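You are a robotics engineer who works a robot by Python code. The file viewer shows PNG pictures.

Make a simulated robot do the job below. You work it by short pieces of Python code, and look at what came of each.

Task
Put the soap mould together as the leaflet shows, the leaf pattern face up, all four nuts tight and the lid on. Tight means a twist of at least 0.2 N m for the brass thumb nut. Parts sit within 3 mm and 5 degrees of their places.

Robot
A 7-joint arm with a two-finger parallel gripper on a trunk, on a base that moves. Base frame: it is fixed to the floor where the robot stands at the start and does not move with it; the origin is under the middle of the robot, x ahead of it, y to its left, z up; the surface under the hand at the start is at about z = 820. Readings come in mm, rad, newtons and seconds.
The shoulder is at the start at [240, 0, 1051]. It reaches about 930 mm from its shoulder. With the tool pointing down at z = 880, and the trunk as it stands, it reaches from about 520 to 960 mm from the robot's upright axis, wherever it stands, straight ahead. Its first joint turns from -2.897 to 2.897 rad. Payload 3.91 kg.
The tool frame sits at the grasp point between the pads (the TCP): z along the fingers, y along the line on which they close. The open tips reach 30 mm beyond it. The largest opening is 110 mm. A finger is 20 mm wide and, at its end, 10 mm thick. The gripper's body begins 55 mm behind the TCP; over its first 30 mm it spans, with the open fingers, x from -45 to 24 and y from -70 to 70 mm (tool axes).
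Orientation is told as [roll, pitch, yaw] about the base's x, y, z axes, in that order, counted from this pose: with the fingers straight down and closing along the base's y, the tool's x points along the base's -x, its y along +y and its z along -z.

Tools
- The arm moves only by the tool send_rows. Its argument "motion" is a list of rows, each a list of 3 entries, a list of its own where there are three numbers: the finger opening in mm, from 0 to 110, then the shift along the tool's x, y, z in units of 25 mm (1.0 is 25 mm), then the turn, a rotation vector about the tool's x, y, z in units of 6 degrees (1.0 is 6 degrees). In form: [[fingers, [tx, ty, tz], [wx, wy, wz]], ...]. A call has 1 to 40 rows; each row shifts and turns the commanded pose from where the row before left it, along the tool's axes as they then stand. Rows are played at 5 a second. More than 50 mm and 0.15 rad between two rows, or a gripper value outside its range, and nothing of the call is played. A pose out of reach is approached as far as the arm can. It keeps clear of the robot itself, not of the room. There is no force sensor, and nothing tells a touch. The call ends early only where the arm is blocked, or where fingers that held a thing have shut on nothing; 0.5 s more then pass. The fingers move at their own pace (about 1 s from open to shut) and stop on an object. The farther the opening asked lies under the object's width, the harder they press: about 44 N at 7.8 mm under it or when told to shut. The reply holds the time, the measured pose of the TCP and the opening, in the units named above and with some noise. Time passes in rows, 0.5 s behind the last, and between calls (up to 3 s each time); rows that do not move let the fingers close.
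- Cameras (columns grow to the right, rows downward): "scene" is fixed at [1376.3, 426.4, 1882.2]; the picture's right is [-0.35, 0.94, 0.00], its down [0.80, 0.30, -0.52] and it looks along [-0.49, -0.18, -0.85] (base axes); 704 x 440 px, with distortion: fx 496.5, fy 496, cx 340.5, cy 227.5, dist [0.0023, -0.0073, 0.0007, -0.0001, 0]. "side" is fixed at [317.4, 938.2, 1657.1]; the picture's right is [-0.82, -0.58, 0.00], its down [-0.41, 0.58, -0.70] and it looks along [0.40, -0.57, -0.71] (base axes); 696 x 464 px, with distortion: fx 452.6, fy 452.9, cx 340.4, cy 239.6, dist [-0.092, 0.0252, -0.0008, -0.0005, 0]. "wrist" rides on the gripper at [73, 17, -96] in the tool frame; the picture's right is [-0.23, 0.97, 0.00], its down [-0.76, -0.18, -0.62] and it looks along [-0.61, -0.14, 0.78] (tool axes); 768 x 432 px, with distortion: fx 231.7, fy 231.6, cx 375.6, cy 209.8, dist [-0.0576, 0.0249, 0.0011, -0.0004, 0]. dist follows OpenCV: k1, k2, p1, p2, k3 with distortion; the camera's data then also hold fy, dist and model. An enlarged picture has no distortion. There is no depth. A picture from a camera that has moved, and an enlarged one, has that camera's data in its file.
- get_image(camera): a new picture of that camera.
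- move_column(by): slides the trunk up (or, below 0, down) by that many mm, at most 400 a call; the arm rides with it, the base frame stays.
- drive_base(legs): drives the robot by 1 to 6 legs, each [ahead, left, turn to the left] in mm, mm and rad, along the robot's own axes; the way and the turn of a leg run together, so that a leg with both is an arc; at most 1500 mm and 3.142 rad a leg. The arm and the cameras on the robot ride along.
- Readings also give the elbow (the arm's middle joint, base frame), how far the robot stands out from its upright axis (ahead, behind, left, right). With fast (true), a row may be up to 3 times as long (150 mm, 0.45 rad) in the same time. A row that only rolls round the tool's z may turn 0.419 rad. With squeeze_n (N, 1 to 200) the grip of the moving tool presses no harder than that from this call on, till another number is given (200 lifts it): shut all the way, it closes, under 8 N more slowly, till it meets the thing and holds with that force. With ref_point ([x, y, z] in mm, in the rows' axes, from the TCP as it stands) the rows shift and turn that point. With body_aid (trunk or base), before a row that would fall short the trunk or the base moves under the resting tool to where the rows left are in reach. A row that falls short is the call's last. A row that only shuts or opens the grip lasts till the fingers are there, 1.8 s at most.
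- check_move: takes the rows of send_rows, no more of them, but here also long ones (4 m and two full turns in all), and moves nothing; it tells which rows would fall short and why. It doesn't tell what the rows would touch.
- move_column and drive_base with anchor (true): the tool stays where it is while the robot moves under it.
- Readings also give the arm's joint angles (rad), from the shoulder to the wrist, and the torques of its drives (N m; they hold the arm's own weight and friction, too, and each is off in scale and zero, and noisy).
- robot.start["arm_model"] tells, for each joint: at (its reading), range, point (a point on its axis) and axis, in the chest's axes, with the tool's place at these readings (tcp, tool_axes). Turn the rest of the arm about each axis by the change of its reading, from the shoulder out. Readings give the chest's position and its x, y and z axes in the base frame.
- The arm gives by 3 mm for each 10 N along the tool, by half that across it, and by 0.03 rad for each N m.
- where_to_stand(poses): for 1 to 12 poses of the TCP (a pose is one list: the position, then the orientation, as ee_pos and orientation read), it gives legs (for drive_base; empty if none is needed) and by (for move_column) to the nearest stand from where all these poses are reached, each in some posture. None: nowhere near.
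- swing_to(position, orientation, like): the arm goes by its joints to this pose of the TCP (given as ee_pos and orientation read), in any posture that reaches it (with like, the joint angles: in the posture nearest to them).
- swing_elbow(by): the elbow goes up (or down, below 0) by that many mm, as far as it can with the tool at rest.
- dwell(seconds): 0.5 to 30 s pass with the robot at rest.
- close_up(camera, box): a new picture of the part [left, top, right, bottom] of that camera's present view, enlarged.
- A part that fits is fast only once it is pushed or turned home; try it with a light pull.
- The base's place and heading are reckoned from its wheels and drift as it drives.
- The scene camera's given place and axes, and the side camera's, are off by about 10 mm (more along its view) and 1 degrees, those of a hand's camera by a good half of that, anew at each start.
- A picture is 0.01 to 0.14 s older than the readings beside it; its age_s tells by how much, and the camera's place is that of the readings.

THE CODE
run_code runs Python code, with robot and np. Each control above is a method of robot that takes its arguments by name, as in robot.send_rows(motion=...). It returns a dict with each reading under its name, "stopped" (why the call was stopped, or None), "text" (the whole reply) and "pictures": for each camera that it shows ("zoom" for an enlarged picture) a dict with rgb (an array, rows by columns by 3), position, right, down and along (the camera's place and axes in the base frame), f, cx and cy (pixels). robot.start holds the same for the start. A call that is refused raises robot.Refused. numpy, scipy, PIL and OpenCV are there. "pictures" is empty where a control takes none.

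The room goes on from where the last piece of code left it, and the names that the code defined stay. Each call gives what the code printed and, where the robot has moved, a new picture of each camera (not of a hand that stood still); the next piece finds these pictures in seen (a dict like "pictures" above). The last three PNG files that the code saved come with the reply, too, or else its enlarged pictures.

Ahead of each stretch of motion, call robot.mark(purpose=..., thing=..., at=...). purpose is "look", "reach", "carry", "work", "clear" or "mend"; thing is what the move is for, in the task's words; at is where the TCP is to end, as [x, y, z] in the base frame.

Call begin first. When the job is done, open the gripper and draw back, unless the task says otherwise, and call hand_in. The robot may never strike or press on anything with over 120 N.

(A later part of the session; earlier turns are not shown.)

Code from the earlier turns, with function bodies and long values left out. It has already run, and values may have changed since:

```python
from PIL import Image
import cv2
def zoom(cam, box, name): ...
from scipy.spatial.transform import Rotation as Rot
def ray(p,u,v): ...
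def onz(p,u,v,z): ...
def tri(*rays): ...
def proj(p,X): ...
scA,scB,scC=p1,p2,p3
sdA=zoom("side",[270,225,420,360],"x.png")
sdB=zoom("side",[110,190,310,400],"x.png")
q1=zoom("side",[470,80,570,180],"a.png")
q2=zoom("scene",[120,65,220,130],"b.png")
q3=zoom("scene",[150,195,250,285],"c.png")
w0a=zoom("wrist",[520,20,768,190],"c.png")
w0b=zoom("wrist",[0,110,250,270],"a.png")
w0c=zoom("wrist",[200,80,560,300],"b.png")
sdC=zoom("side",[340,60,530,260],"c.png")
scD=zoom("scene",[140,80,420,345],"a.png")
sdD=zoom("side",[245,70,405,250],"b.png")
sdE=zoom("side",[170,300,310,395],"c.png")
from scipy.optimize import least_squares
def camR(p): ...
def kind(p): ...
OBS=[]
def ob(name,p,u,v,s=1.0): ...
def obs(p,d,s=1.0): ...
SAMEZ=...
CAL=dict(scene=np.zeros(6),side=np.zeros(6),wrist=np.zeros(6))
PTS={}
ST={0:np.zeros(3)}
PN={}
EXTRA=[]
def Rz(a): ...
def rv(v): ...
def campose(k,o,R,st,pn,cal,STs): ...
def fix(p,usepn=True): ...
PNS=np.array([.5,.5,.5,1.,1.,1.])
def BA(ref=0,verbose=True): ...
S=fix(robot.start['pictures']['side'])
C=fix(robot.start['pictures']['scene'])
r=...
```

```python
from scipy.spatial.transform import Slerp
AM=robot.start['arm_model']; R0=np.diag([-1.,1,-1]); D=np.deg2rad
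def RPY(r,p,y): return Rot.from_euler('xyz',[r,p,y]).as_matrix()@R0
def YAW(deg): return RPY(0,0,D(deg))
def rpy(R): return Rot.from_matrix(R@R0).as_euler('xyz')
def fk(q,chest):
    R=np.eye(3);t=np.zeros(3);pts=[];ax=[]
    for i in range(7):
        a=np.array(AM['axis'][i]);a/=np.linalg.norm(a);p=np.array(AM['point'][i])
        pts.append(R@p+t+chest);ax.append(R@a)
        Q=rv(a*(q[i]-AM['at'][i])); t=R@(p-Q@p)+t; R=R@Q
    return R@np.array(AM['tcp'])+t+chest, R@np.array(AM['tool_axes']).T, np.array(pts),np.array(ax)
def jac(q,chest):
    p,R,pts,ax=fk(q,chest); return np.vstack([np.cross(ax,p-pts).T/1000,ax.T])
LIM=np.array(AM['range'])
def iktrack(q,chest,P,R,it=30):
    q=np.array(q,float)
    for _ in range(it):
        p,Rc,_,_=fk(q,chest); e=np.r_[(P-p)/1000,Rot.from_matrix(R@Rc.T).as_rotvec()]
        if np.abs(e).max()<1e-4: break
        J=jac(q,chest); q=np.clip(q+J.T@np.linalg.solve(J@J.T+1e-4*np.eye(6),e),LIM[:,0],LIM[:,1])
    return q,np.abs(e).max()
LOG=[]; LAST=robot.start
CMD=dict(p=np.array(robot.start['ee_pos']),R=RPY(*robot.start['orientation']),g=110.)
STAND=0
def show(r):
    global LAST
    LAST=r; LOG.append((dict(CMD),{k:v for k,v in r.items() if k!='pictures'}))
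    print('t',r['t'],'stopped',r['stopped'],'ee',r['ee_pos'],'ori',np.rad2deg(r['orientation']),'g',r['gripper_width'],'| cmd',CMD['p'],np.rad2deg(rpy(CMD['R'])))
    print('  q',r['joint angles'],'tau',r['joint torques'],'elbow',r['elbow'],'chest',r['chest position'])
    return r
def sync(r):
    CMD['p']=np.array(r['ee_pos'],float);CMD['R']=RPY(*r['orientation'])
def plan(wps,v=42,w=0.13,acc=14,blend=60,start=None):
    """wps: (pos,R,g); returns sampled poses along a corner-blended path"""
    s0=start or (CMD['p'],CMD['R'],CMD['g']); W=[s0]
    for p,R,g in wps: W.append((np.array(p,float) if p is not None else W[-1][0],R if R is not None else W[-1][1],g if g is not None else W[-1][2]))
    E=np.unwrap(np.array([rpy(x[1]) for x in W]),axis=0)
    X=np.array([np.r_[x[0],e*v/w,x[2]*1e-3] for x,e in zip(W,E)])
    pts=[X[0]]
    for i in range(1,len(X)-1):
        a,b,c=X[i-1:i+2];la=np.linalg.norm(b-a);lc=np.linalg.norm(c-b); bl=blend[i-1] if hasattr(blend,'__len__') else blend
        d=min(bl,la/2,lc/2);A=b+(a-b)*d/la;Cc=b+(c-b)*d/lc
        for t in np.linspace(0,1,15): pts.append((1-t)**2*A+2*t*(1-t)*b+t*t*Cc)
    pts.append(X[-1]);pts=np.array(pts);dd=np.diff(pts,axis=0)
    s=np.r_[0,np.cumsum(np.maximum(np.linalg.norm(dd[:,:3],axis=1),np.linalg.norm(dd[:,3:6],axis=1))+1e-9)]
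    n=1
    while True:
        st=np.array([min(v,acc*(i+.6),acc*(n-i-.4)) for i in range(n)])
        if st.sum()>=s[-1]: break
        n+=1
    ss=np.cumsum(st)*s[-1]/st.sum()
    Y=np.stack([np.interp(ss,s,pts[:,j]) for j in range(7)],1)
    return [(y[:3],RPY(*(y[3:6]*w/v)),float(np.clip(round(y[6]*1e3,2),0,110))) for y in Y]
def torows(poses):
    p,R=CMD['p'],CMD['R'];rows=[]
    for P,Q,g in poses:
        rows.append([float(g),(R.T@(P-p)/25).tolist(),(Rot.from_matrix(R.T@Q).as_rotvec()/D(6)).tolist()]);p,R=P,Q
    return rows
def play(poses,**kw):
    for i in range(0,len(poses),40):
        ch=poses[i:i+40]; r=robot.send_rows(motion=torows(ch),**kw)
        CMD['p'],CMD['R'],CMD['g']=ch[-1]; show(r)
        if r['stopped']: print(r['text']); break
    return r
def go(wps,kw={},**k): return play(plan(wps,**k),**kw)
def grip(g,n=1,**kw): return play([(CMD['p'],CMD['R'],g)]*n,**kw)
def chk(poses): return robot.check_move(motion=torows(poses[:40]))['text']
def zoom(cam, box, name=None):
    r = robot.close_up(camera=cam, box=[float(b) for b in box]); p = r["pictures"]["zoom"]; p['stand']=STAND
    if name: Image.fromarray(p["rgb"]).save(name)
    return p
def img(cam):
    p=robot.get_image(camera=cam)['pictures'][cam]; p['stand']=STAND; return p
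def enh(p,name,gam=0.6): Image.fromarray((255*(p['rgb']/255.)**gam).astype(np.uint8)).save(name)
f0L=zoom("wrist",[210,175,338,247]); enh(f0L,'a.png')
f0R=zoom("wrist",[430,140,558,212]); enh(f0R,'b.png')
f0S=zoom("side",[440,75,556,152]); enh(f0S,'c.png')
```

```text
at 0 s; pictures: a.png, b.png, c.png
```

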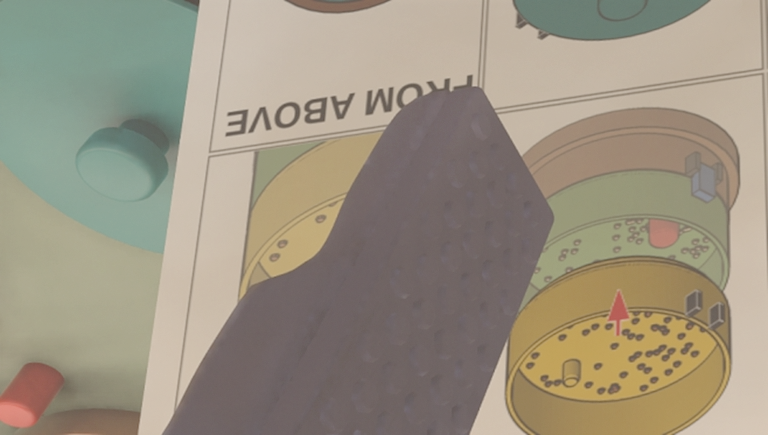

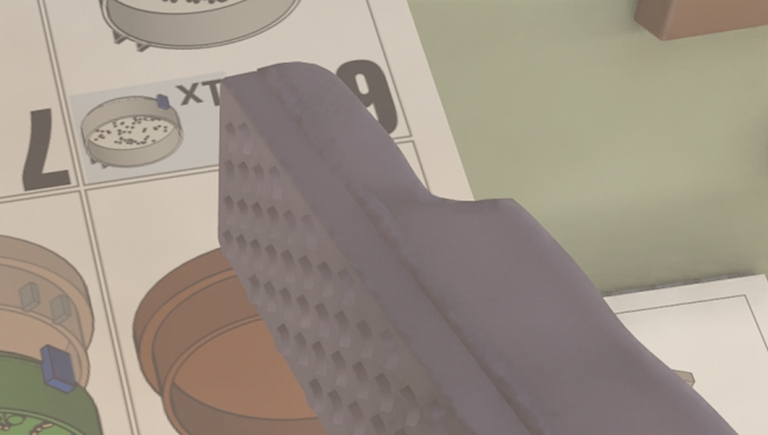

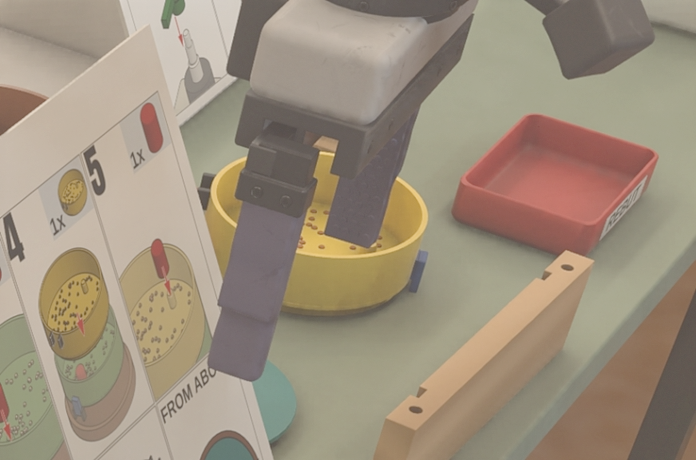

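```python
pw=robot.start['pictures']['wrist']
Rt=np.array(AM['tool_axes']).T; pt=np.array(AM['tcp'])+robot.start['chest position']
RTC=Rt.T@camR(pw); PTC=Rt.T@(pw['position']-pt); print(PTC, np.round(RTC.T,4).tolist())
def toolpose(p):
    R=camR(p)@RTC.T; return np.array(p['position'])-R@PTC,R
def intool(p,cal=None):
    c=(cal or CAL)['wrist']; q=dict(p); q['position']=PTC+RTC@c[:3]; q['right'],q['down'],q['along']=(RTC@rv(c[3:]/1000)).T; return q
FO=[(f0R,(221,78),(10,54.9,30)),(f0R,(218.5,238),(-10,54.9,30)),(f0L,(482,87),(10,-54.9,30)),(f0L,(555,217),(-10,-54.9,30))]
for p,uv,X in FO: print(X,onz(intool(p),*uv,30),onz(intool(p,dict(wrist=np.zeros(6))),*uv,30))
for X in [(10,-54.9,30),(-10,-54.9,30)]: print(proj(fix(f0S),pt+Rt@X))
# finger profile at x=10
def onplane(p,u,v,P,n):
    o,d=ray(p,u,v); n=np.array(n,float); return o+d*((np.array(P)-o)@n)/(d@n)
for uv in [(335,70),(430,192),(512,199),(620,322),(735,432)]: print(onplane(intool(f0R),*uv,(10,0,0),(1,0,0)))
```

```text
[ 72.75  17.64 -95.83] [[-0.2265, 0.974, -0.0003], [-0.761, -0.1772, -0.6241], [-0.6079, -0.1411, 0.7814]]
(10, 54.9, 30) [ 4.91 55.8  30.  ] [ 5.36 57.13 30.  ]
(-10, 54.9, 30) [-14.2  55.9  30. ] [-13.7   57.19  30.  ]
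(10, -54.9, 30) [  3.96 -57.18  30.  ] [  4.81 -55.77  30.  ]
(-10, -54.9, 30) [-15.33 -57.21  30.  ] [-14.28 -55.68  30.  ]
[[376.69 255.42]]
[[329.97 240.54]]
[10.   62.06 17.92]
[10.   61.39 -3.73]
[10.   66.06 -6.63]
[ 10.    65.65 -22.55]
[ 10.    66.24 -34.05]
at 0 s; pictures: none, as the robot has not moved
```

```python
robot.mark(purpose="reach",thing="leaf pattern mat",at=[983,472,855])
r=robot.move_column(by=105); sync(r); show(r); print(r['text'])
r=robot.drive_base(legs=[[205,240,0]]); sync(r); show(r); print(r['text'])
STAND=1; ST[1]=np.zeros(3)
print(toolpose(img('wrist'))[0])
```

```text
t 1.9 stopped None ee [556.6, 12.6, 1253.5] ori [-0.06  0.06  0.06] g 109.8 | cmd [ 556.6   12.6 1253.5] [-0.06  0.06  0.06]
  q [1.114, 1.941, -0.885, 2.039, 2.255, -1.943, 1.192] tau [0.07, 11.46, 6.04, -3.3, -0.02, -0.25, -0.3] elbow [408.9, -280.8, 1306.5] chest [140.2, -0.1, 1156.6]
t: 1.9
ee_pos: [556.6, 12.6, 1253.5]
orientation: [-0.001, 0.001, 0.001]
gripper_width: 109.8
joint angles: [1.114, 1.941, -0.885, 2.039, 2.255, -1.943, 1.192]
joint torques: [0.07, 11.46, 6.04, -3.3, -0.02, -0.25, -0.3]
elbow: [408.9, -280.8, 1306.5]
trunk travel left (down, up): [-671.0, 11.0]
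robot x, y, heading: [-1.3, -0.9, -0.002]
stands out: [603.0, 340.0, 340.0, 348.0]
chest position: [140.2, -0.1, 1156.6]
chest axes: [[1.0, 0.0, -0.0001], [0.0, 1.0, 0.0], [0.0001, 0.0, 1.0]]
t 4.7 stopped None ee [764.7, 257.3, 1253.9] ori [-0.06  0.06  0.11] g 109.8 | cmd [ 764.7  257.3 1253.9] [-0.06  0.06  0.11]
  q [1.114, 1.941, -0.885, 2.037, 2.255, -1.944, 1.19] tau [0.26, 10.94, 5.82, -3.17, -0.09, -0.21, -0.26] elbow [618.7, -36.1, 1304.6] chest [348.6, 244.0, 1156.2]
t: 4.7
ee_pos: [764.7, 257.3, 1253.9]
orientation: [-0.001, 0.001, 0.002]
gripper_width: 109.8
joint angles: [1.114, 1.941, -0.885, 2.037, 2.255, -1.944, 1.19]
joint torques: [0.26, 10.94, 5.82, -3.17, -0.09, -0.21, -0.26]
elbow: [618.7, -36.1, 1304.6]
trunk travel left (down, up): [-672.0, 11.0]
robot x, y, heading: [212.6, 244.9, 0.003]
stands out: [603.0, 340.0, 340.0, 347.0]
chest position: [348.6, 244.0, 1156.2]
chest axes: [[1.0, 0.002, -0.0002], [-0.002, 1.0, -0.0002], [0.0002, 0.0002, 1.0]]
[ 763.42  256.08 1254.71]
at 5 s; pictures: scene, wrist, side
```

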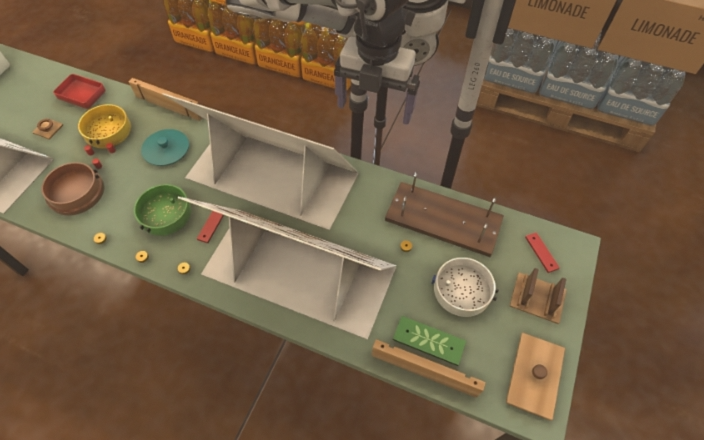

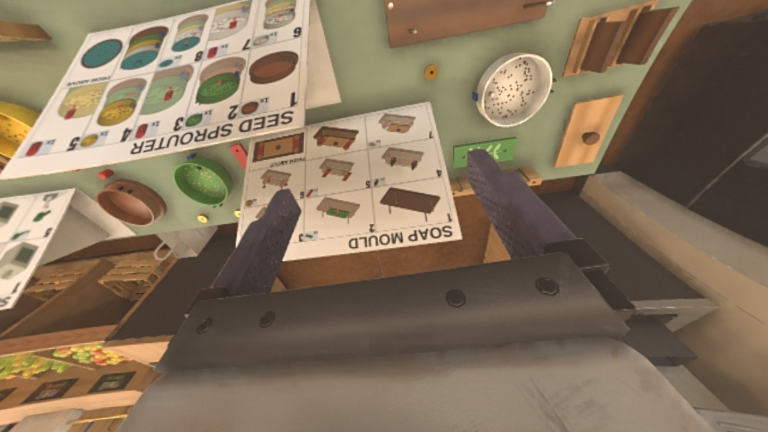

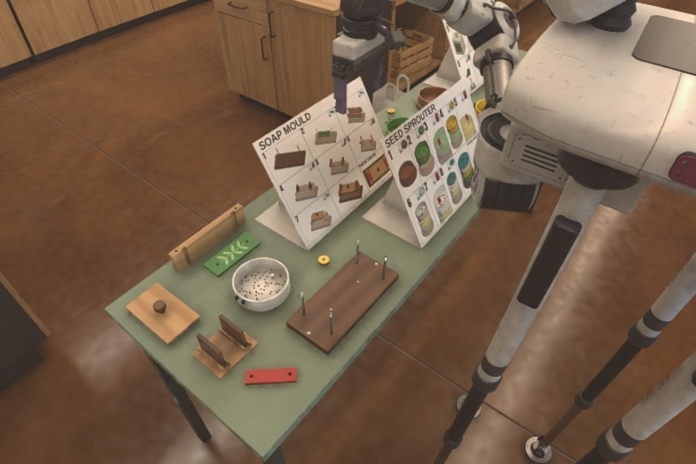

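```python
for n,b in zip('abc',[[250,105,378,177],[320,100,448,172],[255,150,383,222]]):
    p=zoom('wrist',b); Image.fromarray(p['rgb'][::-1,::-1]).resize((1152,652),Image.LANCZOS).save(n+'.png')
```

```text
at 5 s; pictures: a.png, b.png, c.png
```

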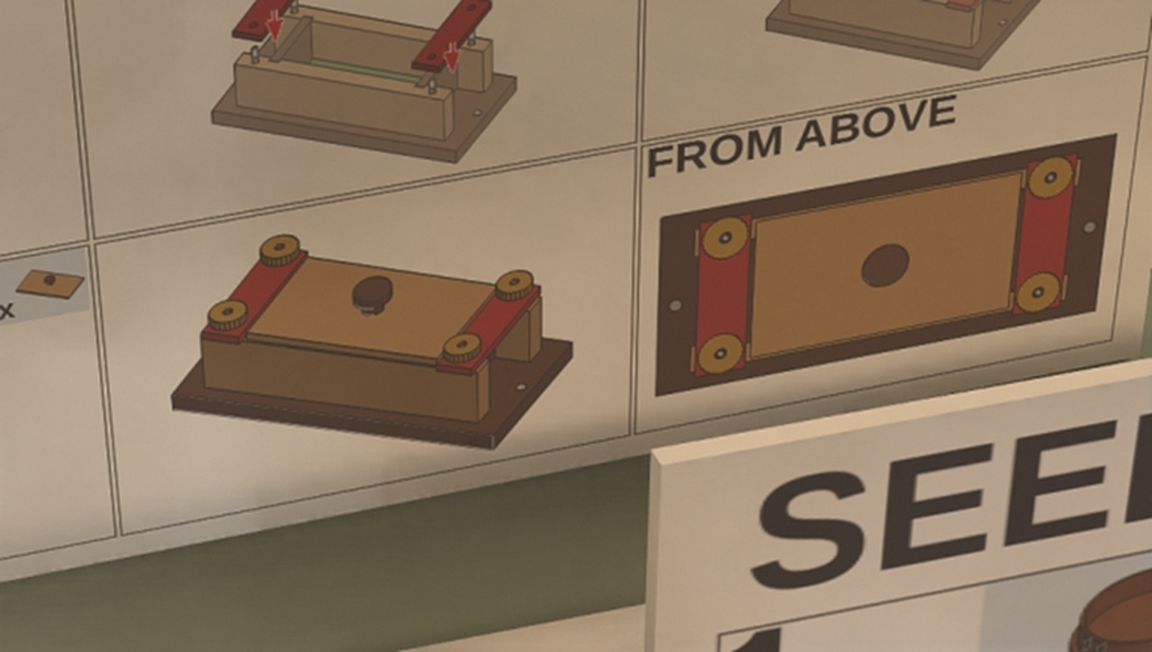

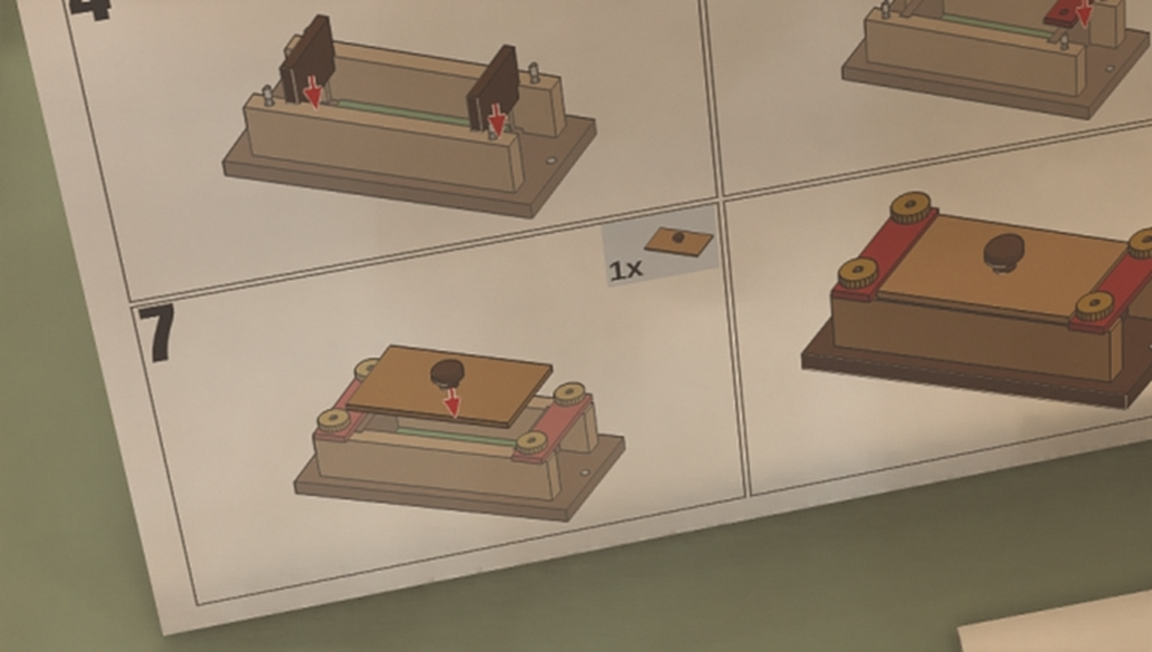

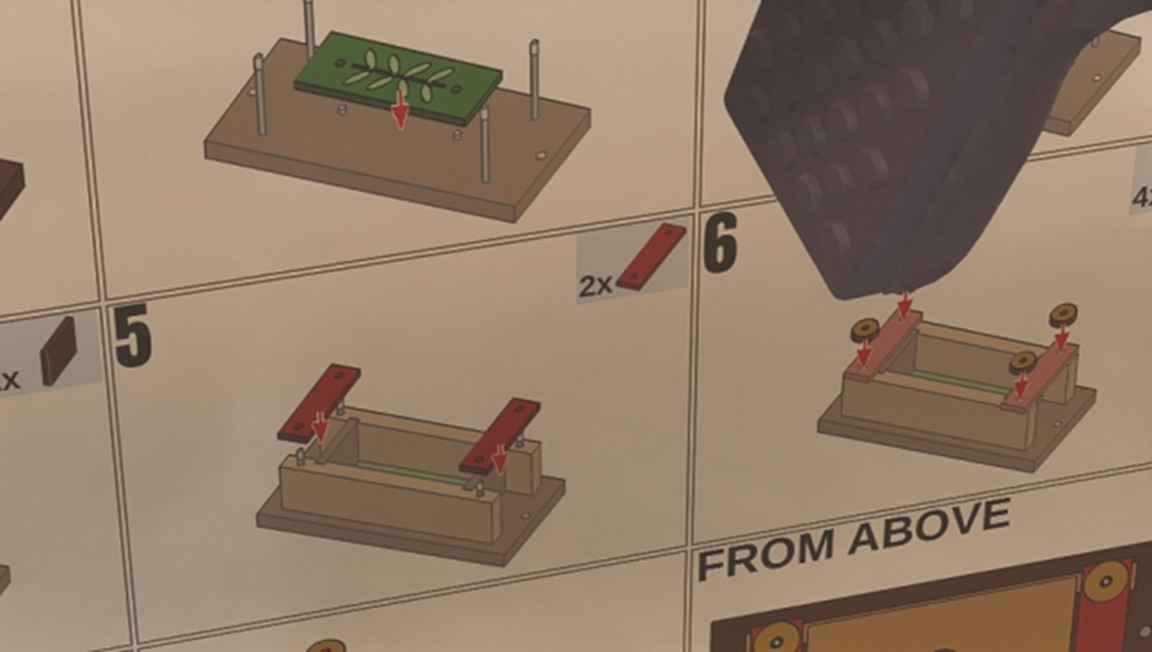

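```python
SZ=dict(scene=(704,440),side=(696,464),wrist=(768,432))
def zat(cam,X,mag=6,name=None,full=None):
    f=fix(full or img(cam)); u,v=proj(f,X)[0]; W,H=SZ[cam]; w,h=W/mag,H/mag
    c=np.array(X)-f['position']
    if not(0<u<W and 0<v<H) or c@f['along']<0.35*np.linalg.norm(c): return None
    l=np.clip(u-w/2,0,W-w);t=np.clip(v-h/2,0,H-h)
    return zoom(cam,[l,t,l+w,t+h],name)
def blob(p,uv,rad,dark=True,search=3):
    g=p['rgb'].astype(np.float32); g=g.max(2) if dark else -g[...,2]
    H,W=g.shape; s=max(rad*.55,1)
    dog=cv2.GaussianBlur(g,(0,0),s)-cv2.GaussianBlur(g,(0,0),s*2.2)
    yy,xx=np.mgrid[:H,:W]; m=np.hypot(xx-uv[0],yy-uv[1])<rad*search
    if not m.any(): return None
    i=np.argmin(np.where(m,dog,1e9));y,x=divmod(i,W); d=np.hypot(xx-x,yy-y)
    gs=cv2.GaussianBlur(g,(0,0),.7)
    lo=np.median(gs[d<max(rad*.4,1.1)]);hi=np.percentile(gs[(d>rad*1.3)&(d<rad*1.9)],60)
    n,lab=cv2.connectedComponents(((gs<(lo+hi)/2)&(d<rad*2.6)).astype(np.uint8))
    if lab[y,x]==0: return None
    mk=(lab==lab[y,x]).astype(np.uint8)
    from scipy.ndimage import binary_fill_holes
    mk=binary_fill_holes(mk).astype(np.uint8)
    wgt=np.clip((hi-gs)/(hi-lo)*1.6-.3,0,1)*cv2.dilate(mk,np.ones((3,3))); wgt[cv2.erode(mk,np.ones((3,3)))>0]=1
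    return np.array([(wgt*xx).sum(),(wgt*yy).sum()])/wgt.sum(),wgt.sum()
def tile(p,c,half,marks=(),label='',S=240,gam=.75):
    k=S/(2*half); M=np.array([[k,0,S/2-k*c[0]],[0,k,S/2-k*c[1]]])
    t=cv2.warpAffine((255*(p['rgb']/255.)**gam).astype(np.uint8),M,(S,S),flags=cv2.INTER_CUBIC)
    for uv,col in marks:
        q=M@np.r_[uv,1]; cv2.drawMarker(t,(int(round(q[0])),int(round(q[1]))),col,cv2.MARKER_CROSS,9,1)
    cv2.putText(t,label,(2,13),0,.45,(255,255,255),1); return t
def montage(ts,name,nc=5):
    if not ts: return
    nc=min(nc,len(ts)); ts=ts+[np.zeros_like(ts[0])]*(-len(ts)%nc)
    Image.fromarray(np.vstack([np.hstack(ts[i:i+nc]) for i in range(0,len(ts),nc)])).save(name)
def meas(cam,names,name='a.png',search=3,P=None):
    out={};ts=[];full=img(cam)
    for n in names:
        X=(P or PTS)[n]; p=zat(cam,X,full=full)
        if p is None: continue
        f=fix(p);uv=proj(f,X)[0]; k=p['f']/((X-f['position'])@f['along'])
        rad=k*(2.6 if n[0]=='n' else 3.3)
        b=None if n[0] in 'tpclLe' else blob(p,uv,rad,dark=n[0]!='s',search=search)
        half=k*12
        out[n]=dict(p=p,uv=None if b is None else b[0],c=uv,half=half,area=None if b is None else b[1])
        ts.append(tile(p,uv,half,[(uv,(0,255,255))]+([(b[0],(255,0,0))] if b else []),cam[:2]+' '+n))
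    montage(ts,name); return out
def accept(m,names=None,man={},s=.5):
    for n,d in m.items():
        if n in man: ob(n,d['p'],*(d['c']+(np.array(man[n])%240-120)*d['half']/120),max(1,d['half']/50))
        elif d['uv'] is not None and (names is None or n in names): ob(n,d['p'],*d['uv'],max(s,d['half']/120)*(1.5 if n[0]=='s' else 1))
PTS['b2b']=PTS['b2a']+[-77,0,0]
names=['mhm','mhp','Am','Ap','Bm','Bp','b1a','b1b','b2a','b2b','n0','n1','n2','n3','sm','sp','pm','pp','tNm','tNp','tFm','tFp']
mw=meas('wrist',names,'a.png',search=4); mc=meas('scene',names,'b.png'); ms=meas('side',names,'c.png')
```

```text
at 5 s; pictures: a.png, b.png, c.png
```

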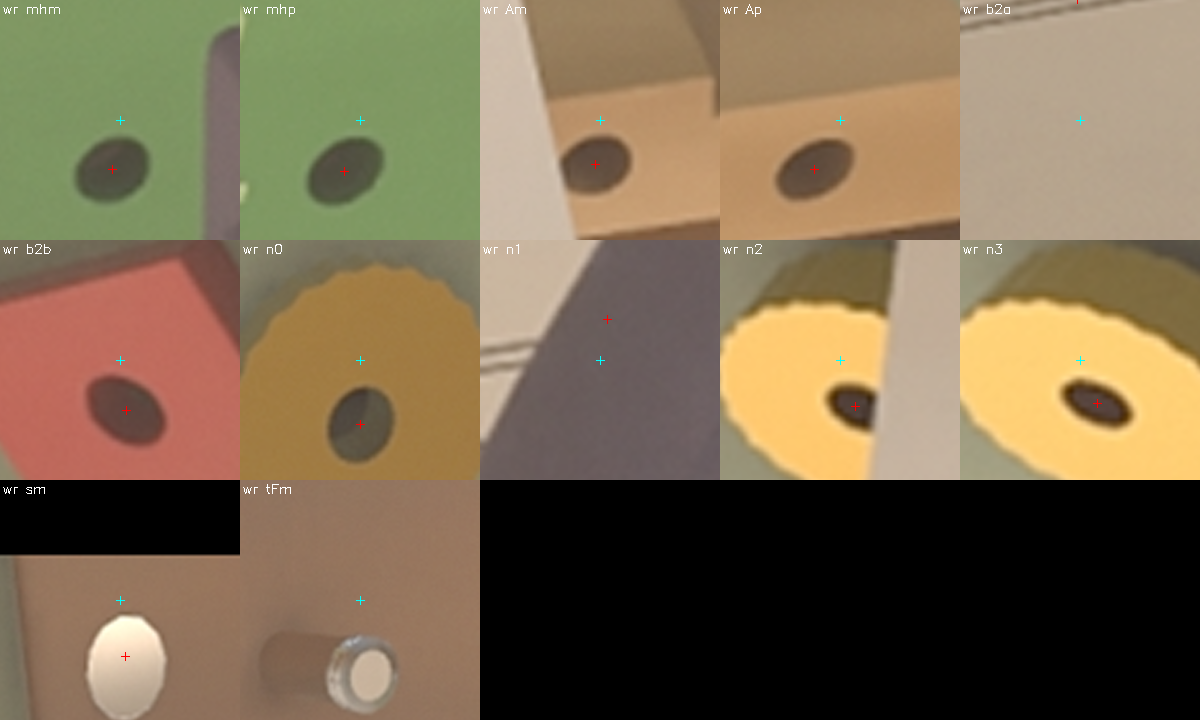

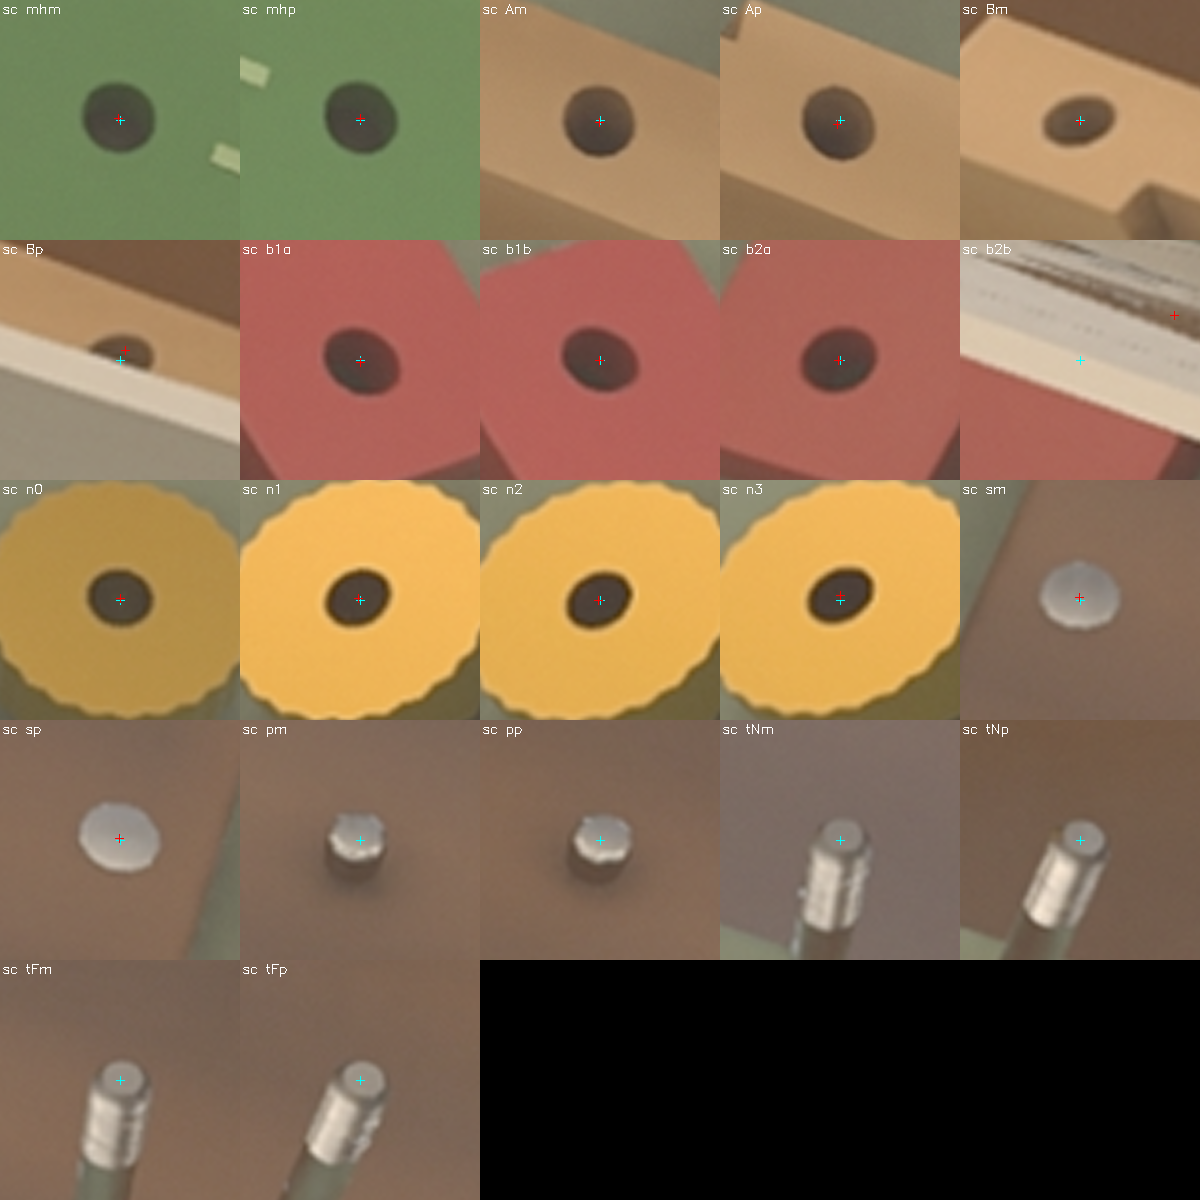

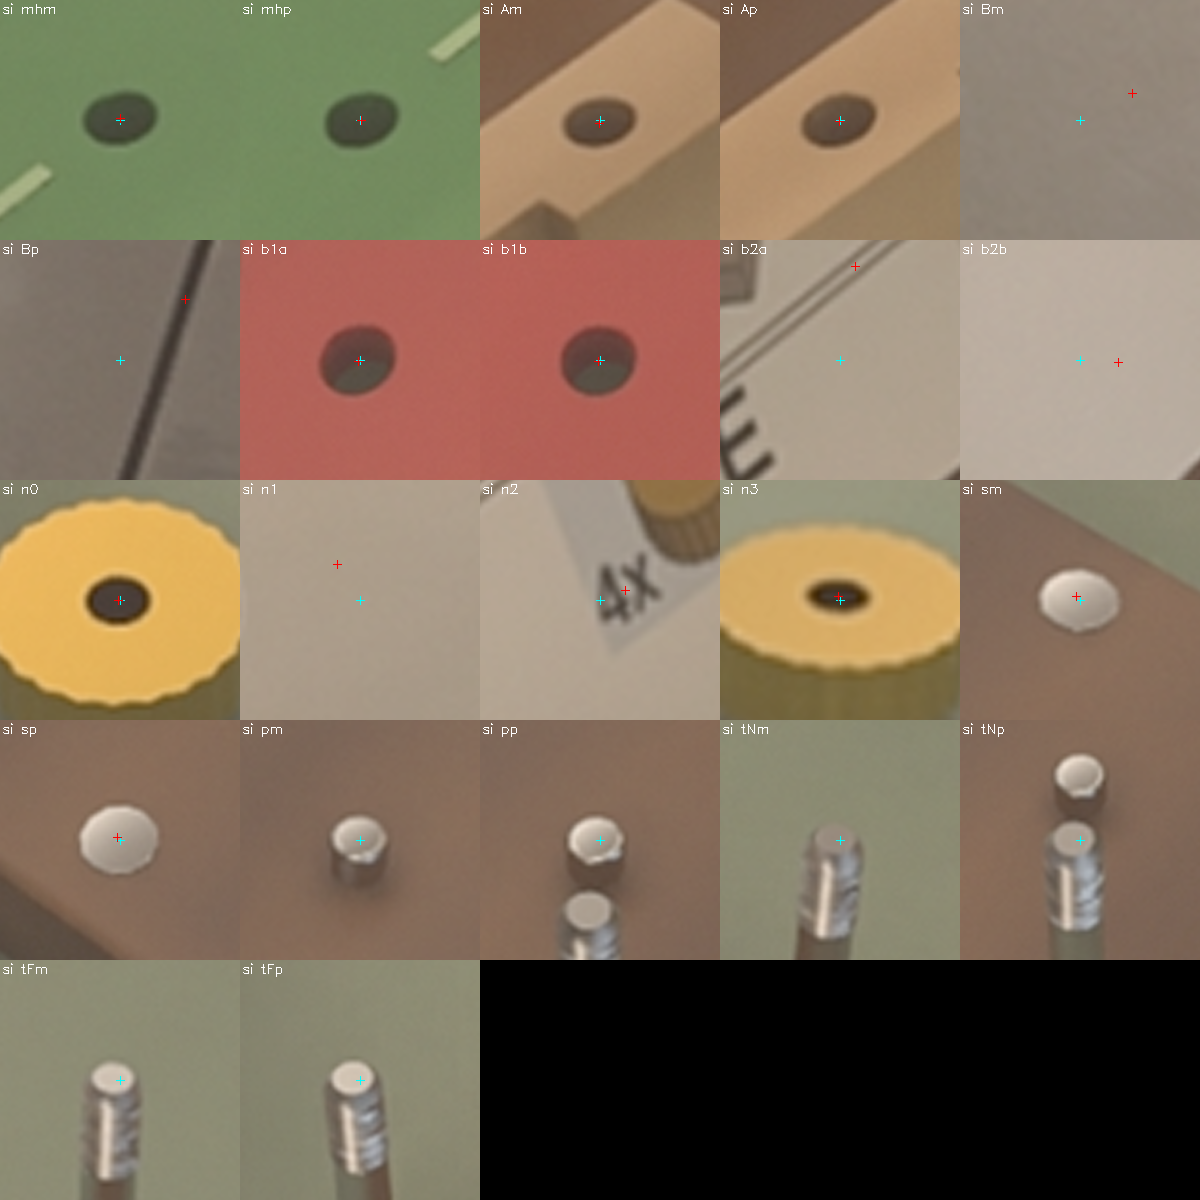

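```python
for o in OBS: o['s']*=1.5
accept(mw,['mhm','mhp','Ap','b2b','n0'],dict(Am=(595,165),n3=(1097,403),sm=(126.5,667),tFm=(370,675)))
accept(mc,['mhm','mhp','Am','Ap','Bm','b1a','b1b','b2a','n0','n1','n2','n3'],dict(sm=(1080,595),sp=(119,837),pm=(357,835),pp=(602,837),tNm=(843,836),tNp=(1083,838),tFm=(122,1079),tFp=(364,1079)))
accept(ms,['mhm','mhp','Am','Ap','b1a','b1b','n0','n3'],dict(sm=(1079,601),sp=(119,840),pm=(359,837),pp=(595,838),tNm=(835,839),tNp=(1074,839),tFm=(112.5,1078),tFp=(352.5,1077)))
def fingres(P,cal):
    X=np.array([onz(intool(p,cal),*uv,30) for p,uv,_ in FO]); T=np.array([x for _,_,x in FO],float)
    sg=np.sign(T[:,1]); ey=X[:,1]-T[:,1]; e=(ey*sg).mean()
    sx=np.sign(T[:,0]); hw=(X[:,0]*sx).mean() if abs(sx.sum())<.5 else (X[sx>0,0].mean()-X[sx<0,0].mean())/2
    return np.r_[(ey-e*sg)/.2,e/.7,(X[:,0]-hw*sx)/.6]
EXTRA[:]=[fingres]
BA(ref=1)
for k in names: print(k,PTS[k])
def yawof(a,b): d=PTS[b]-PTS[a]; return np.rad2deg(np.arctan2(d[1],d[0]))
mat=(PTS['mhm']+PTS['mhp'])/2; print(mat,yawof('mhm','mhp'))
ps=plan([((860,490,1130),YAW(50),90),((mat[0],mat[1]+12,1010),YAW(85),76),((mat[0],mat[1],930),YAW(87),72)],blend=90)
print(len(ps),chk(ps))
def segd(P,a,b):
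    d=b-a;t=np.clip((P-a)@d/(d@d),0,1); return np.linalg.norm(P-a-t[:,None]*d,axis=1).min()
def leafpts():
    o=[]
    for L in ('L1','L2'):
        bp,tp,tm=PTS[L+'bp'],PTS[L+'tp'],PTS[L+'tm']
        o+=[bp+(tp-bp)*s+(tm-tp)*t for s in np.linspace(0,1,31) for t in np.linspace(0,1,41)]
    return np.array(o)
def sim(ps,q=None,chest=None,every=3):
    q=np.array(q if q is not None else LAST['joint angles']); ch=np.array(chest if chest is not None else LAST['chest position']); LP=leafpts()
    for i,(P,R,g) in enumerate(ps):
        q,e=iktrack(q,ch,P,R); _,_,pts,_=fk(q,ch)
        L=(LP-P)@R
        def box(lo,hi): return np.linalg.norm(np.maximum(np.maximum(np.array(lo)-L,L-hi),0),axis=1).min()
        hand=min(box([-45,-80,-135],[30,80,-55]),box([-10,-g/2-13,-55],[10,g/2+13,30]),box([55,-3,-130],[105,42,-80]))
        if i%every==0 or i==len(ps)-1: print(i,P.round(),q,'err %.3f'%e,'elb',pts[3].round(),'clear up %.0f fore %.0f wr %.0f hand %.0f'%(segd(LP,pts[1],pts[3])-55,segd(LP,pts[3],pts[5])-50,segd(LP,pts[5],P-R[:,2]*120)-48,hand))
    return q
sim(ps)
```

```text
rms 0.29824525893896664 
 {'scene': array([-1.82,  7.82,  8.16, -1.2 , -7.49, 12.5 ]), 'side': array([-6.12, -6.02, -8.21, -8.76, -0.21, -2.22]), 'wrist': array([ -0.74,  -5.2 ,   0.92, -10.29,  -5.55,   0.36])} {0: array([ 3.94,  1.11, -1.35]), 1: array([-0., -0.,  0.])}
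mhm [983.77 422.83 825.92]
mhp [989.31 522.32 825.9 ]
Am [1052.02  383.78  877.64]
Ap [1060.53  577.18  877.65]
Bm [ 547.03 -520.71  877.64]
Bp [ 566.63 -328.01  877.65]
b1a [715.42 695.27 825.9 ]
b1b [655.34 645.9  825.9 ]
b2a [ 918.34 -112.09  825.9 ]
b2b [ 840.7  -113.51  825.9 ]
n0 [781.45 361.39 832.18]
n1 [1014.23 -114.4   832.18]
n2 [1020.21 -224.3   832.18]
n3 [1010.98 -349.21  832.18]
sm [665.11 302.54 836.71]
sp [679.1  551.57 836.72]
pm [669.39 377.24 840.98]
pp [674.92 476.76 840.98]
tNm [627.88 332.59 915.88]
tNp [638.69 525.74 915.89]
tFm [705.72 328.24 915.89]
tFp [716.33 521.47 915.9 ]
[986.54 472.58 825.91] 86.80986200644145
16 every row is in reach
0 [ 768.  264. 1250.] [ 1.09  1.94 -0.9   2.04  2.25 -1.93  1.18] err 0.000 elb [ 625.  -33. 1307.] clear up 194 fore 203 wr 251 hand 137
3 [ 802.  347. 1206.] [ 0.82  1.92 -1.06  2.    2.12 -1.85  1.01] err 0.000 elb [ 698.   21. 1295.] clear up 154 fore 167 wr 253 hand 155
6 [ 845.  450. 1150.] [ 0.5   1.85 -1.25  1.85  1.94 -1.78  0.71] err 0.000 elb [ 765.  109. 1267.] clear up 113 fore 133 wr 211 hand 122
9 [ 911.  488. 1082.] [ 0.36  1.74 -1.39  1.66  1.75 -1.73  0.21] err 0.000 elb [ 792.  152. 1222.] clear up 72 fore 91 wr 153 hand 99
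12 [984. 482. 996.] [ 0.3   1.61 -1.5   1.44  1.6  -1.64 -0.34] err 0.000 elb [ 802.  171. 1174.] clear up 31 fore 50 wr 92 hand 31
15 [987. 473. 930.] [ 0.33  1.53 -1.58  1.45  1.53 -1.56 -0.39] err 0.000 elb [ 801.  162. 1141.] clear up 2 fore 21 wr 78 hand 21
at 5 s; pictures: scene, wrist, side
```

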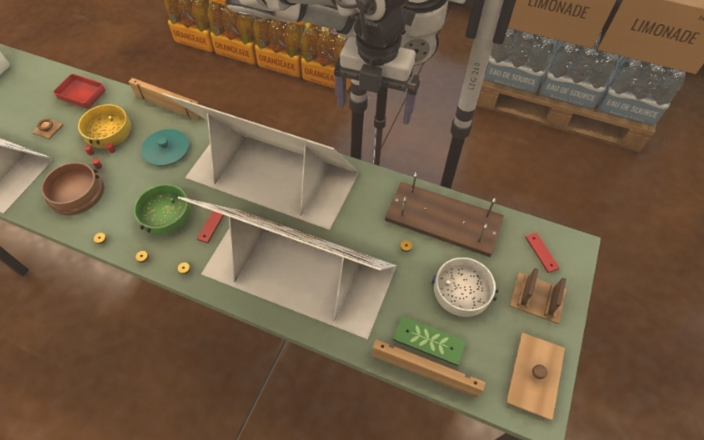

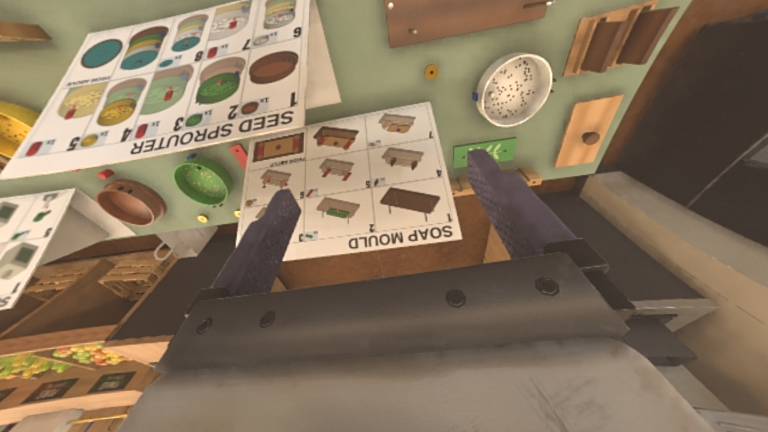

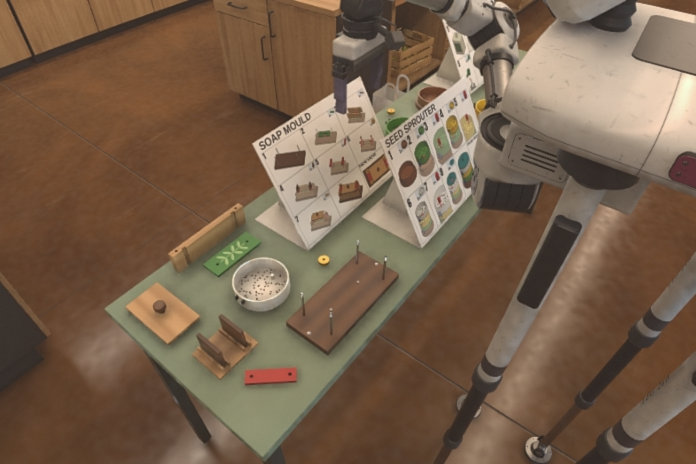

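```python
def ikfix(P,R,j,val,q0,chest):
    q=np.array(q0,float)
    for _ in range(200):
        p,Rc,_,_=fk(q,chest); e=np.r_[(np.array(P)-p)/1000,Rot.from_matrix(R@Rc.T).as_rotvec(),val-q[j]]
        if np.abs(e).max()<1e-5: break
        J=np.vstack([jac(q,chest),np.eye(7)[j]]); dq=np.linalg.solve(J.T@J+1e-5*np.eye(7),J.T@e); q=q+dq*min(1,.3/np.abs(dq).max())
    return q
ch=np.array(LAST['chest position']); qn=np.array(LAST['joint angles'])
wA=(PTS['Am']+PTS['Ap'])/2
for P in [(mat[0],mat[1],851),(wA[0],wA[1],880)]:
  for v in (2.0,2.3,2.6,2.8):
    q=ikfix(P,YAW(87),4,v,[.3,1.7,-1,1.45,2,-1.5,-.4],ch); sim([(np.array(P),YAW(87),70)],q)
def simj(q0,q1,g=110,n=10,chest=None):
    c=np.array(chest if chest is not None else LAST['chest position'])
    for t in np.linspace(0,1,n):
        q=np.array(q0)+(np.array(q1)-q0)*t; P,R,_,_=fk(q,c); print('tilt %.0f'%np.rad2deg(np.arccos(min(1,-R[2,2]))),end=' '); sim([(P,R,g)],q,c)
P1=np.array([960,500,1080.]);q1_=ikfix(P1,YAW(80),4,2.6,[.3,1.7,-1,1.45,2,-1.5,-.4],ch); simj(qn,q1_)
sim(plan([((mat[0],mat[1]+5,980),YAW(87),72),((mat[0],mat[1],851),YAW(87),72)],start=(P1,YAW(80),110)),q1_)
```

```text
0 [987. 473. 851.] [ 0.16  1.84 -2.21  1.41  2.   -1.02 -0.47] err 0.000 elb [ 801.  217. 1233.] clear up 88 fore 30 wr 78 hand 22
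0 [987. 473. 851.] [ 0.02  1.98 -2.48  1.41  2.3  -0.86 -0.6 ] err 0.000 elb [ 790.  260. 1273.] clear up 132 fore 43 wr 78 hand 22
0 [987. 473. 851.] [-0.13  2.06 -2.73  1.42  2.6  -0.76 -0.77] err 0.000 elb [ 777.  303. 1297.] clear up 162 fore 54 wr 78 hand 22
0 [987. 473. 851.] [-0.23  2.09 -2.88  1.42  2.8  -0.72 -0.89] err 0.000 elb [ 767.  329. 1305.] clear up 178 fore 60 wr 78 hand 22
0 [1056.  480.  880.] [ 0.09  1.74 -2.1   1.07  2.   -1.21 -0.66] err 0.000 elb [ 808.  244. 1199.] clear up 74 fore 20 wr 102 hand 61
0 [1056.  480.  880.] [-0.01  1.86 -2.39  1.07  2.3  -1.08 -0.76] err 0.000 elb [ 801.  273. 1234.] clear up 110 fore 36 wr 102 hand 61
0 [1056.  480.  880.] [-0.13  1.94 -2.66  1.07  2.6  -0.99 -0.88] err 0.000 elb [ 790.  306. 1257.] clear up 140 fore 49 wr 102 hand 61
0 [1056.  480.  880.] [-0.22  1.97 -2.84  1.07  2.8  -0.95 -0.98] err 0.000 elb [ 783.  329. 1266.] clear up 156 fore 57 wr 102 hand 61
tilt 0 0 [ 764.  256. 1254.] [ 1.11  1.94 -0.89  2.04  2.25 -1.94  1.19] err 0.000 elb [ 618.  -38. 1307.] clear up 198 fore 207 wr 253 hand 139
tilt 6 0 [ 786.  300. 1228.] [ 0.99  1.99 -1.05  1.97  2.29 -1.86  0.99] err 0.000 elb [ 650.   -9. 1319.] clear up 190 fore 204 wr 245 hand 130
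tilt 12 0 [ 804.  341. 1199.] [ 0.87  2.04 -1.22  1.91  2.33 -1.77  0.8 ] err 0.000 elb [ 677.   24. 1330.] clear up 185 fore 206 wr 237 hand 143
tilt 15 0 [ 820.  378. 1170.] [ 0.75  2.09 -1.38  1.84  2.37 -1.68  0.6 ] err 0.000 elb [ 698.   58. 1341.] clear up 183 fore 211 wr 200 hand 138
tilt 17 0 [ 836.  410. 1141.] [ 0.63  2.14 -1.55  1.77  2.41 -1.59  0.41] err 0.000 elb [ 714.   94. 1351.] clear up 183 fore 211 wr 171 hand 105
tilt 17 0 [ 854.  436. 1114.] [ 0.51  2.19 -1.71  1.71  2.45 -1.51  0.21] err 0.000 elb [ 724.  130. 1361.] clear up 185 fore 206 wr 151 hand 87
tilt 15 0 [ 874.  457. 1092.] [ 0.39  2.24 -1.88  1.64  2.48 -1.42  0.01] err 0.000 elb [ 729.  166. 1371.] clear up 189 fore 193 wr 139 hand 79
tilt 12 0 [ 899.  474. 1078.] [ 0.27  2.29 -2.05  1.58  2.52 -1.33 -0.18] err 0.000 elb [ 729.  200. 1381.] clear up 197 fore 189 wr 135 hand 78
tilt 7 0 [ 928.  488. 1073.] [ 0.14  2.34 -2.21  1.51  2.56 -1.25 -0.38] err 0.000 elb [ 723.  232. 1391.] clear up 207 fore 193 wr 137 hand 96
tilt 0 0 [ 960.  500. 1080.] [ 0.02  2.39 -2.38  1.45  2.6  -1.16 -0.57] err 0.000 elb [ 714.  262. 1402.] clear up 218 fore 206 wr 148 hand 103
0 [ 962.  498. 1073.] [ 0.21  2.16 -1.97  1.45  2.24 -1.32 -0.38] err 0.004 elb [ 755.  211. 1346.] clear up 173 fore 189 wr 142 hand 95
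3 [982. 481. 986.] [ 0.21  2.03 -2.05  1.45  2.13 -1.21 -0.48] err 0.000 elb [ 777.  205. 1303.] clear up 140 fore 111 wr 89 hand 29
6 [987. 474. 879.] [ 0.18  1.88 -2.16  1.43  2.01 -1.06 -0.47] err 0.000 elb [ 798.  211. 1246.] clear up 97 fore 39 wr 79 hand 22
8 [987. 473. 851.] [ 0.16  1.83 -2.19  1.42  1.98 -1.03 -0.47] err 0.000 elb [ 802.  215. 1230.] clear up 85 fore 29 wr 78 hand 22
at 5 s; pictures: none, as the robot has not moved
```

```python
P1=np.array([975,500,1050.]);q1_=ikfix(P1,YAW(82),1,2.13,[.3,1.7,-2,1.45,2,-1.5,-.4],ch); simj(qn,q1_,n=7)
r=robot.swing_to(position=P1.tolist(),orientation=[0,0,float(D(82))],like=q1_.tolist()); CMD['p']=P1;CMD['R']=YAW(82); show(r)
def where():
    p,R=toolpose(img('wrist')); print('  cam-tool',p,np.rad2deg(rpy(R)),' minus cmd',p-CMD['p'],np.rad2deg(Rot.from_matrix(R@CMD['R'].T).as_rotvec())); return p,R
where()
```

```text
tilt 0 0 [ 764.  256. 1254.] [ 1.11  1.94 -0.89  2.04  2.25 -1.94  1.19] err 0.000 elb [ 618.  -38. 1307.] clear up 198 fore 207 wr 253 hand 139
tilt 6 0 [ 806.  307. 1225.] [ 0.96  1.97 -1.07  1.93  2.25 -1.83  0.92] err 0.000 elb [ 661.   -4. 1312.] clear up 181 fore 194 wr 247 hand 137
tilt 10 0 [ 843.  357. 1189.] [ 0.8   2.   -1.26  1.83  2.24 -1.73  0.65] err 0.000 elb [ 696.   35. 1317.] clear up 170 fore 189 wr 212 hand 127
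tilt 11 0 [ 876.  402. 1150.] [ 0.65  2.04 -1.45  1.72  2.24 -1.62  0.38] err 0.000 elb [ 725.   79. 1321.] clear up 162 fore 188 wr 165 hand 71
tilt 10 0 [ 908.  441. 1110.] [ 0.49  2.07 -1.64  1.62  2.23 -1.51  0.11] err 0.000 elb [ 745.  125. 1325.] clear up 158 fore 188 wr 134 hand 55
tilt 6 0 [ 940.  473. 1075.] [ 0.34  2.1  -1.83  1.52  2.23 -1.4  -0.16] err 0.000 elb [ 758.  172. 1330.] clear up 158 fore 176 wr 123 hand 81
tilt 0 0 [ 975.  500. 1050.] [ 0.18  2.13 -2.02  1.41  2.22 -1.29 -0.43] err 0.000 elb [ 762.  218. 1334.] clear up 165 fore 170 wr 130 hand 73
t 7.1 stopped None ee [975.8, 499.8, 1050.1] ori [ 0.17 -0.23 82.1 ] g 109.8 | cmd [ 975.  500. 1050.] [ 0.  0. 82.]
  q [0.218, 2.061, -1.916, 1.412, 2.128, -1.347, -0.389] tau [0.74, 17.75, 7.13, -2.9, -0.2, -0.12, -0.2] elbow [772.5, 204.3, 1315.0] chest [348.9, 242.8, 1156.3]
  cam-tool [ 974.49  500.39 1050.53] [ 0.26 -0.03 81.98]  minus cmd [-0.51  0.39  0.53] [ 0.06  0.25 -0.02]
at 7 s; pictures: scene, wrist, side
```

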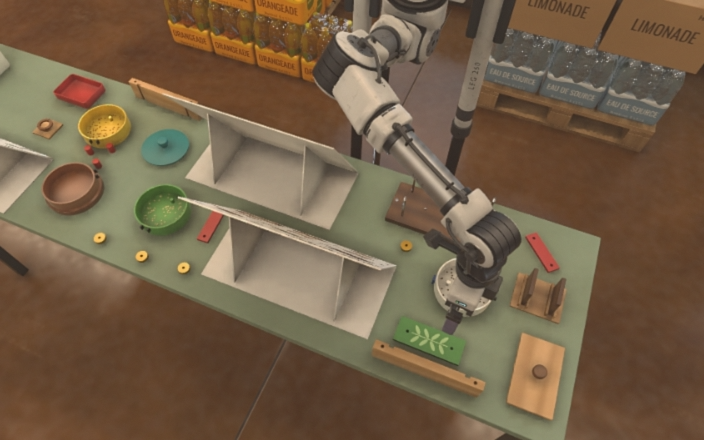

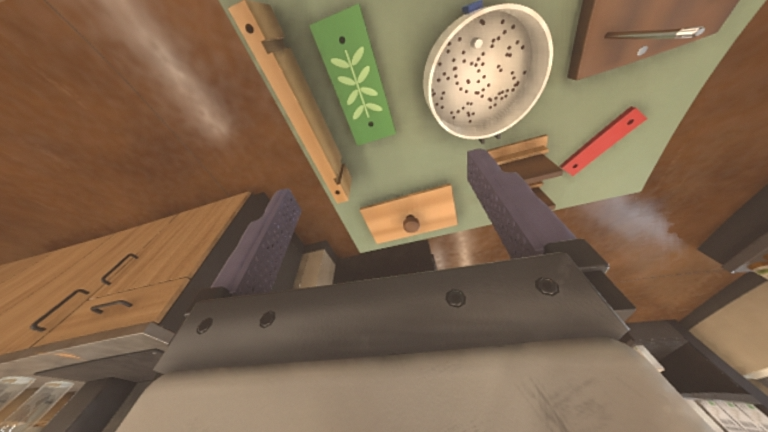

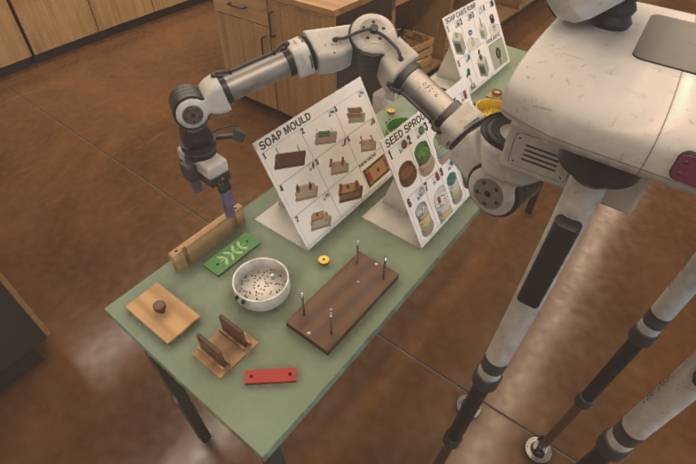

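```python
mw=meas('wrist',['mhm','mhp','Am','Ap','b1a','b1b','sp','tFp','l1','l2','l3','l4'],'a.png',search=4)
zm=zoom('wrist',[200,0,456,144+40],'b.png')
zs=zoom('side',[160,80,330,230],'c.png')
```

```text
at 7 s; pictures: a.png, b.png, c.png
```

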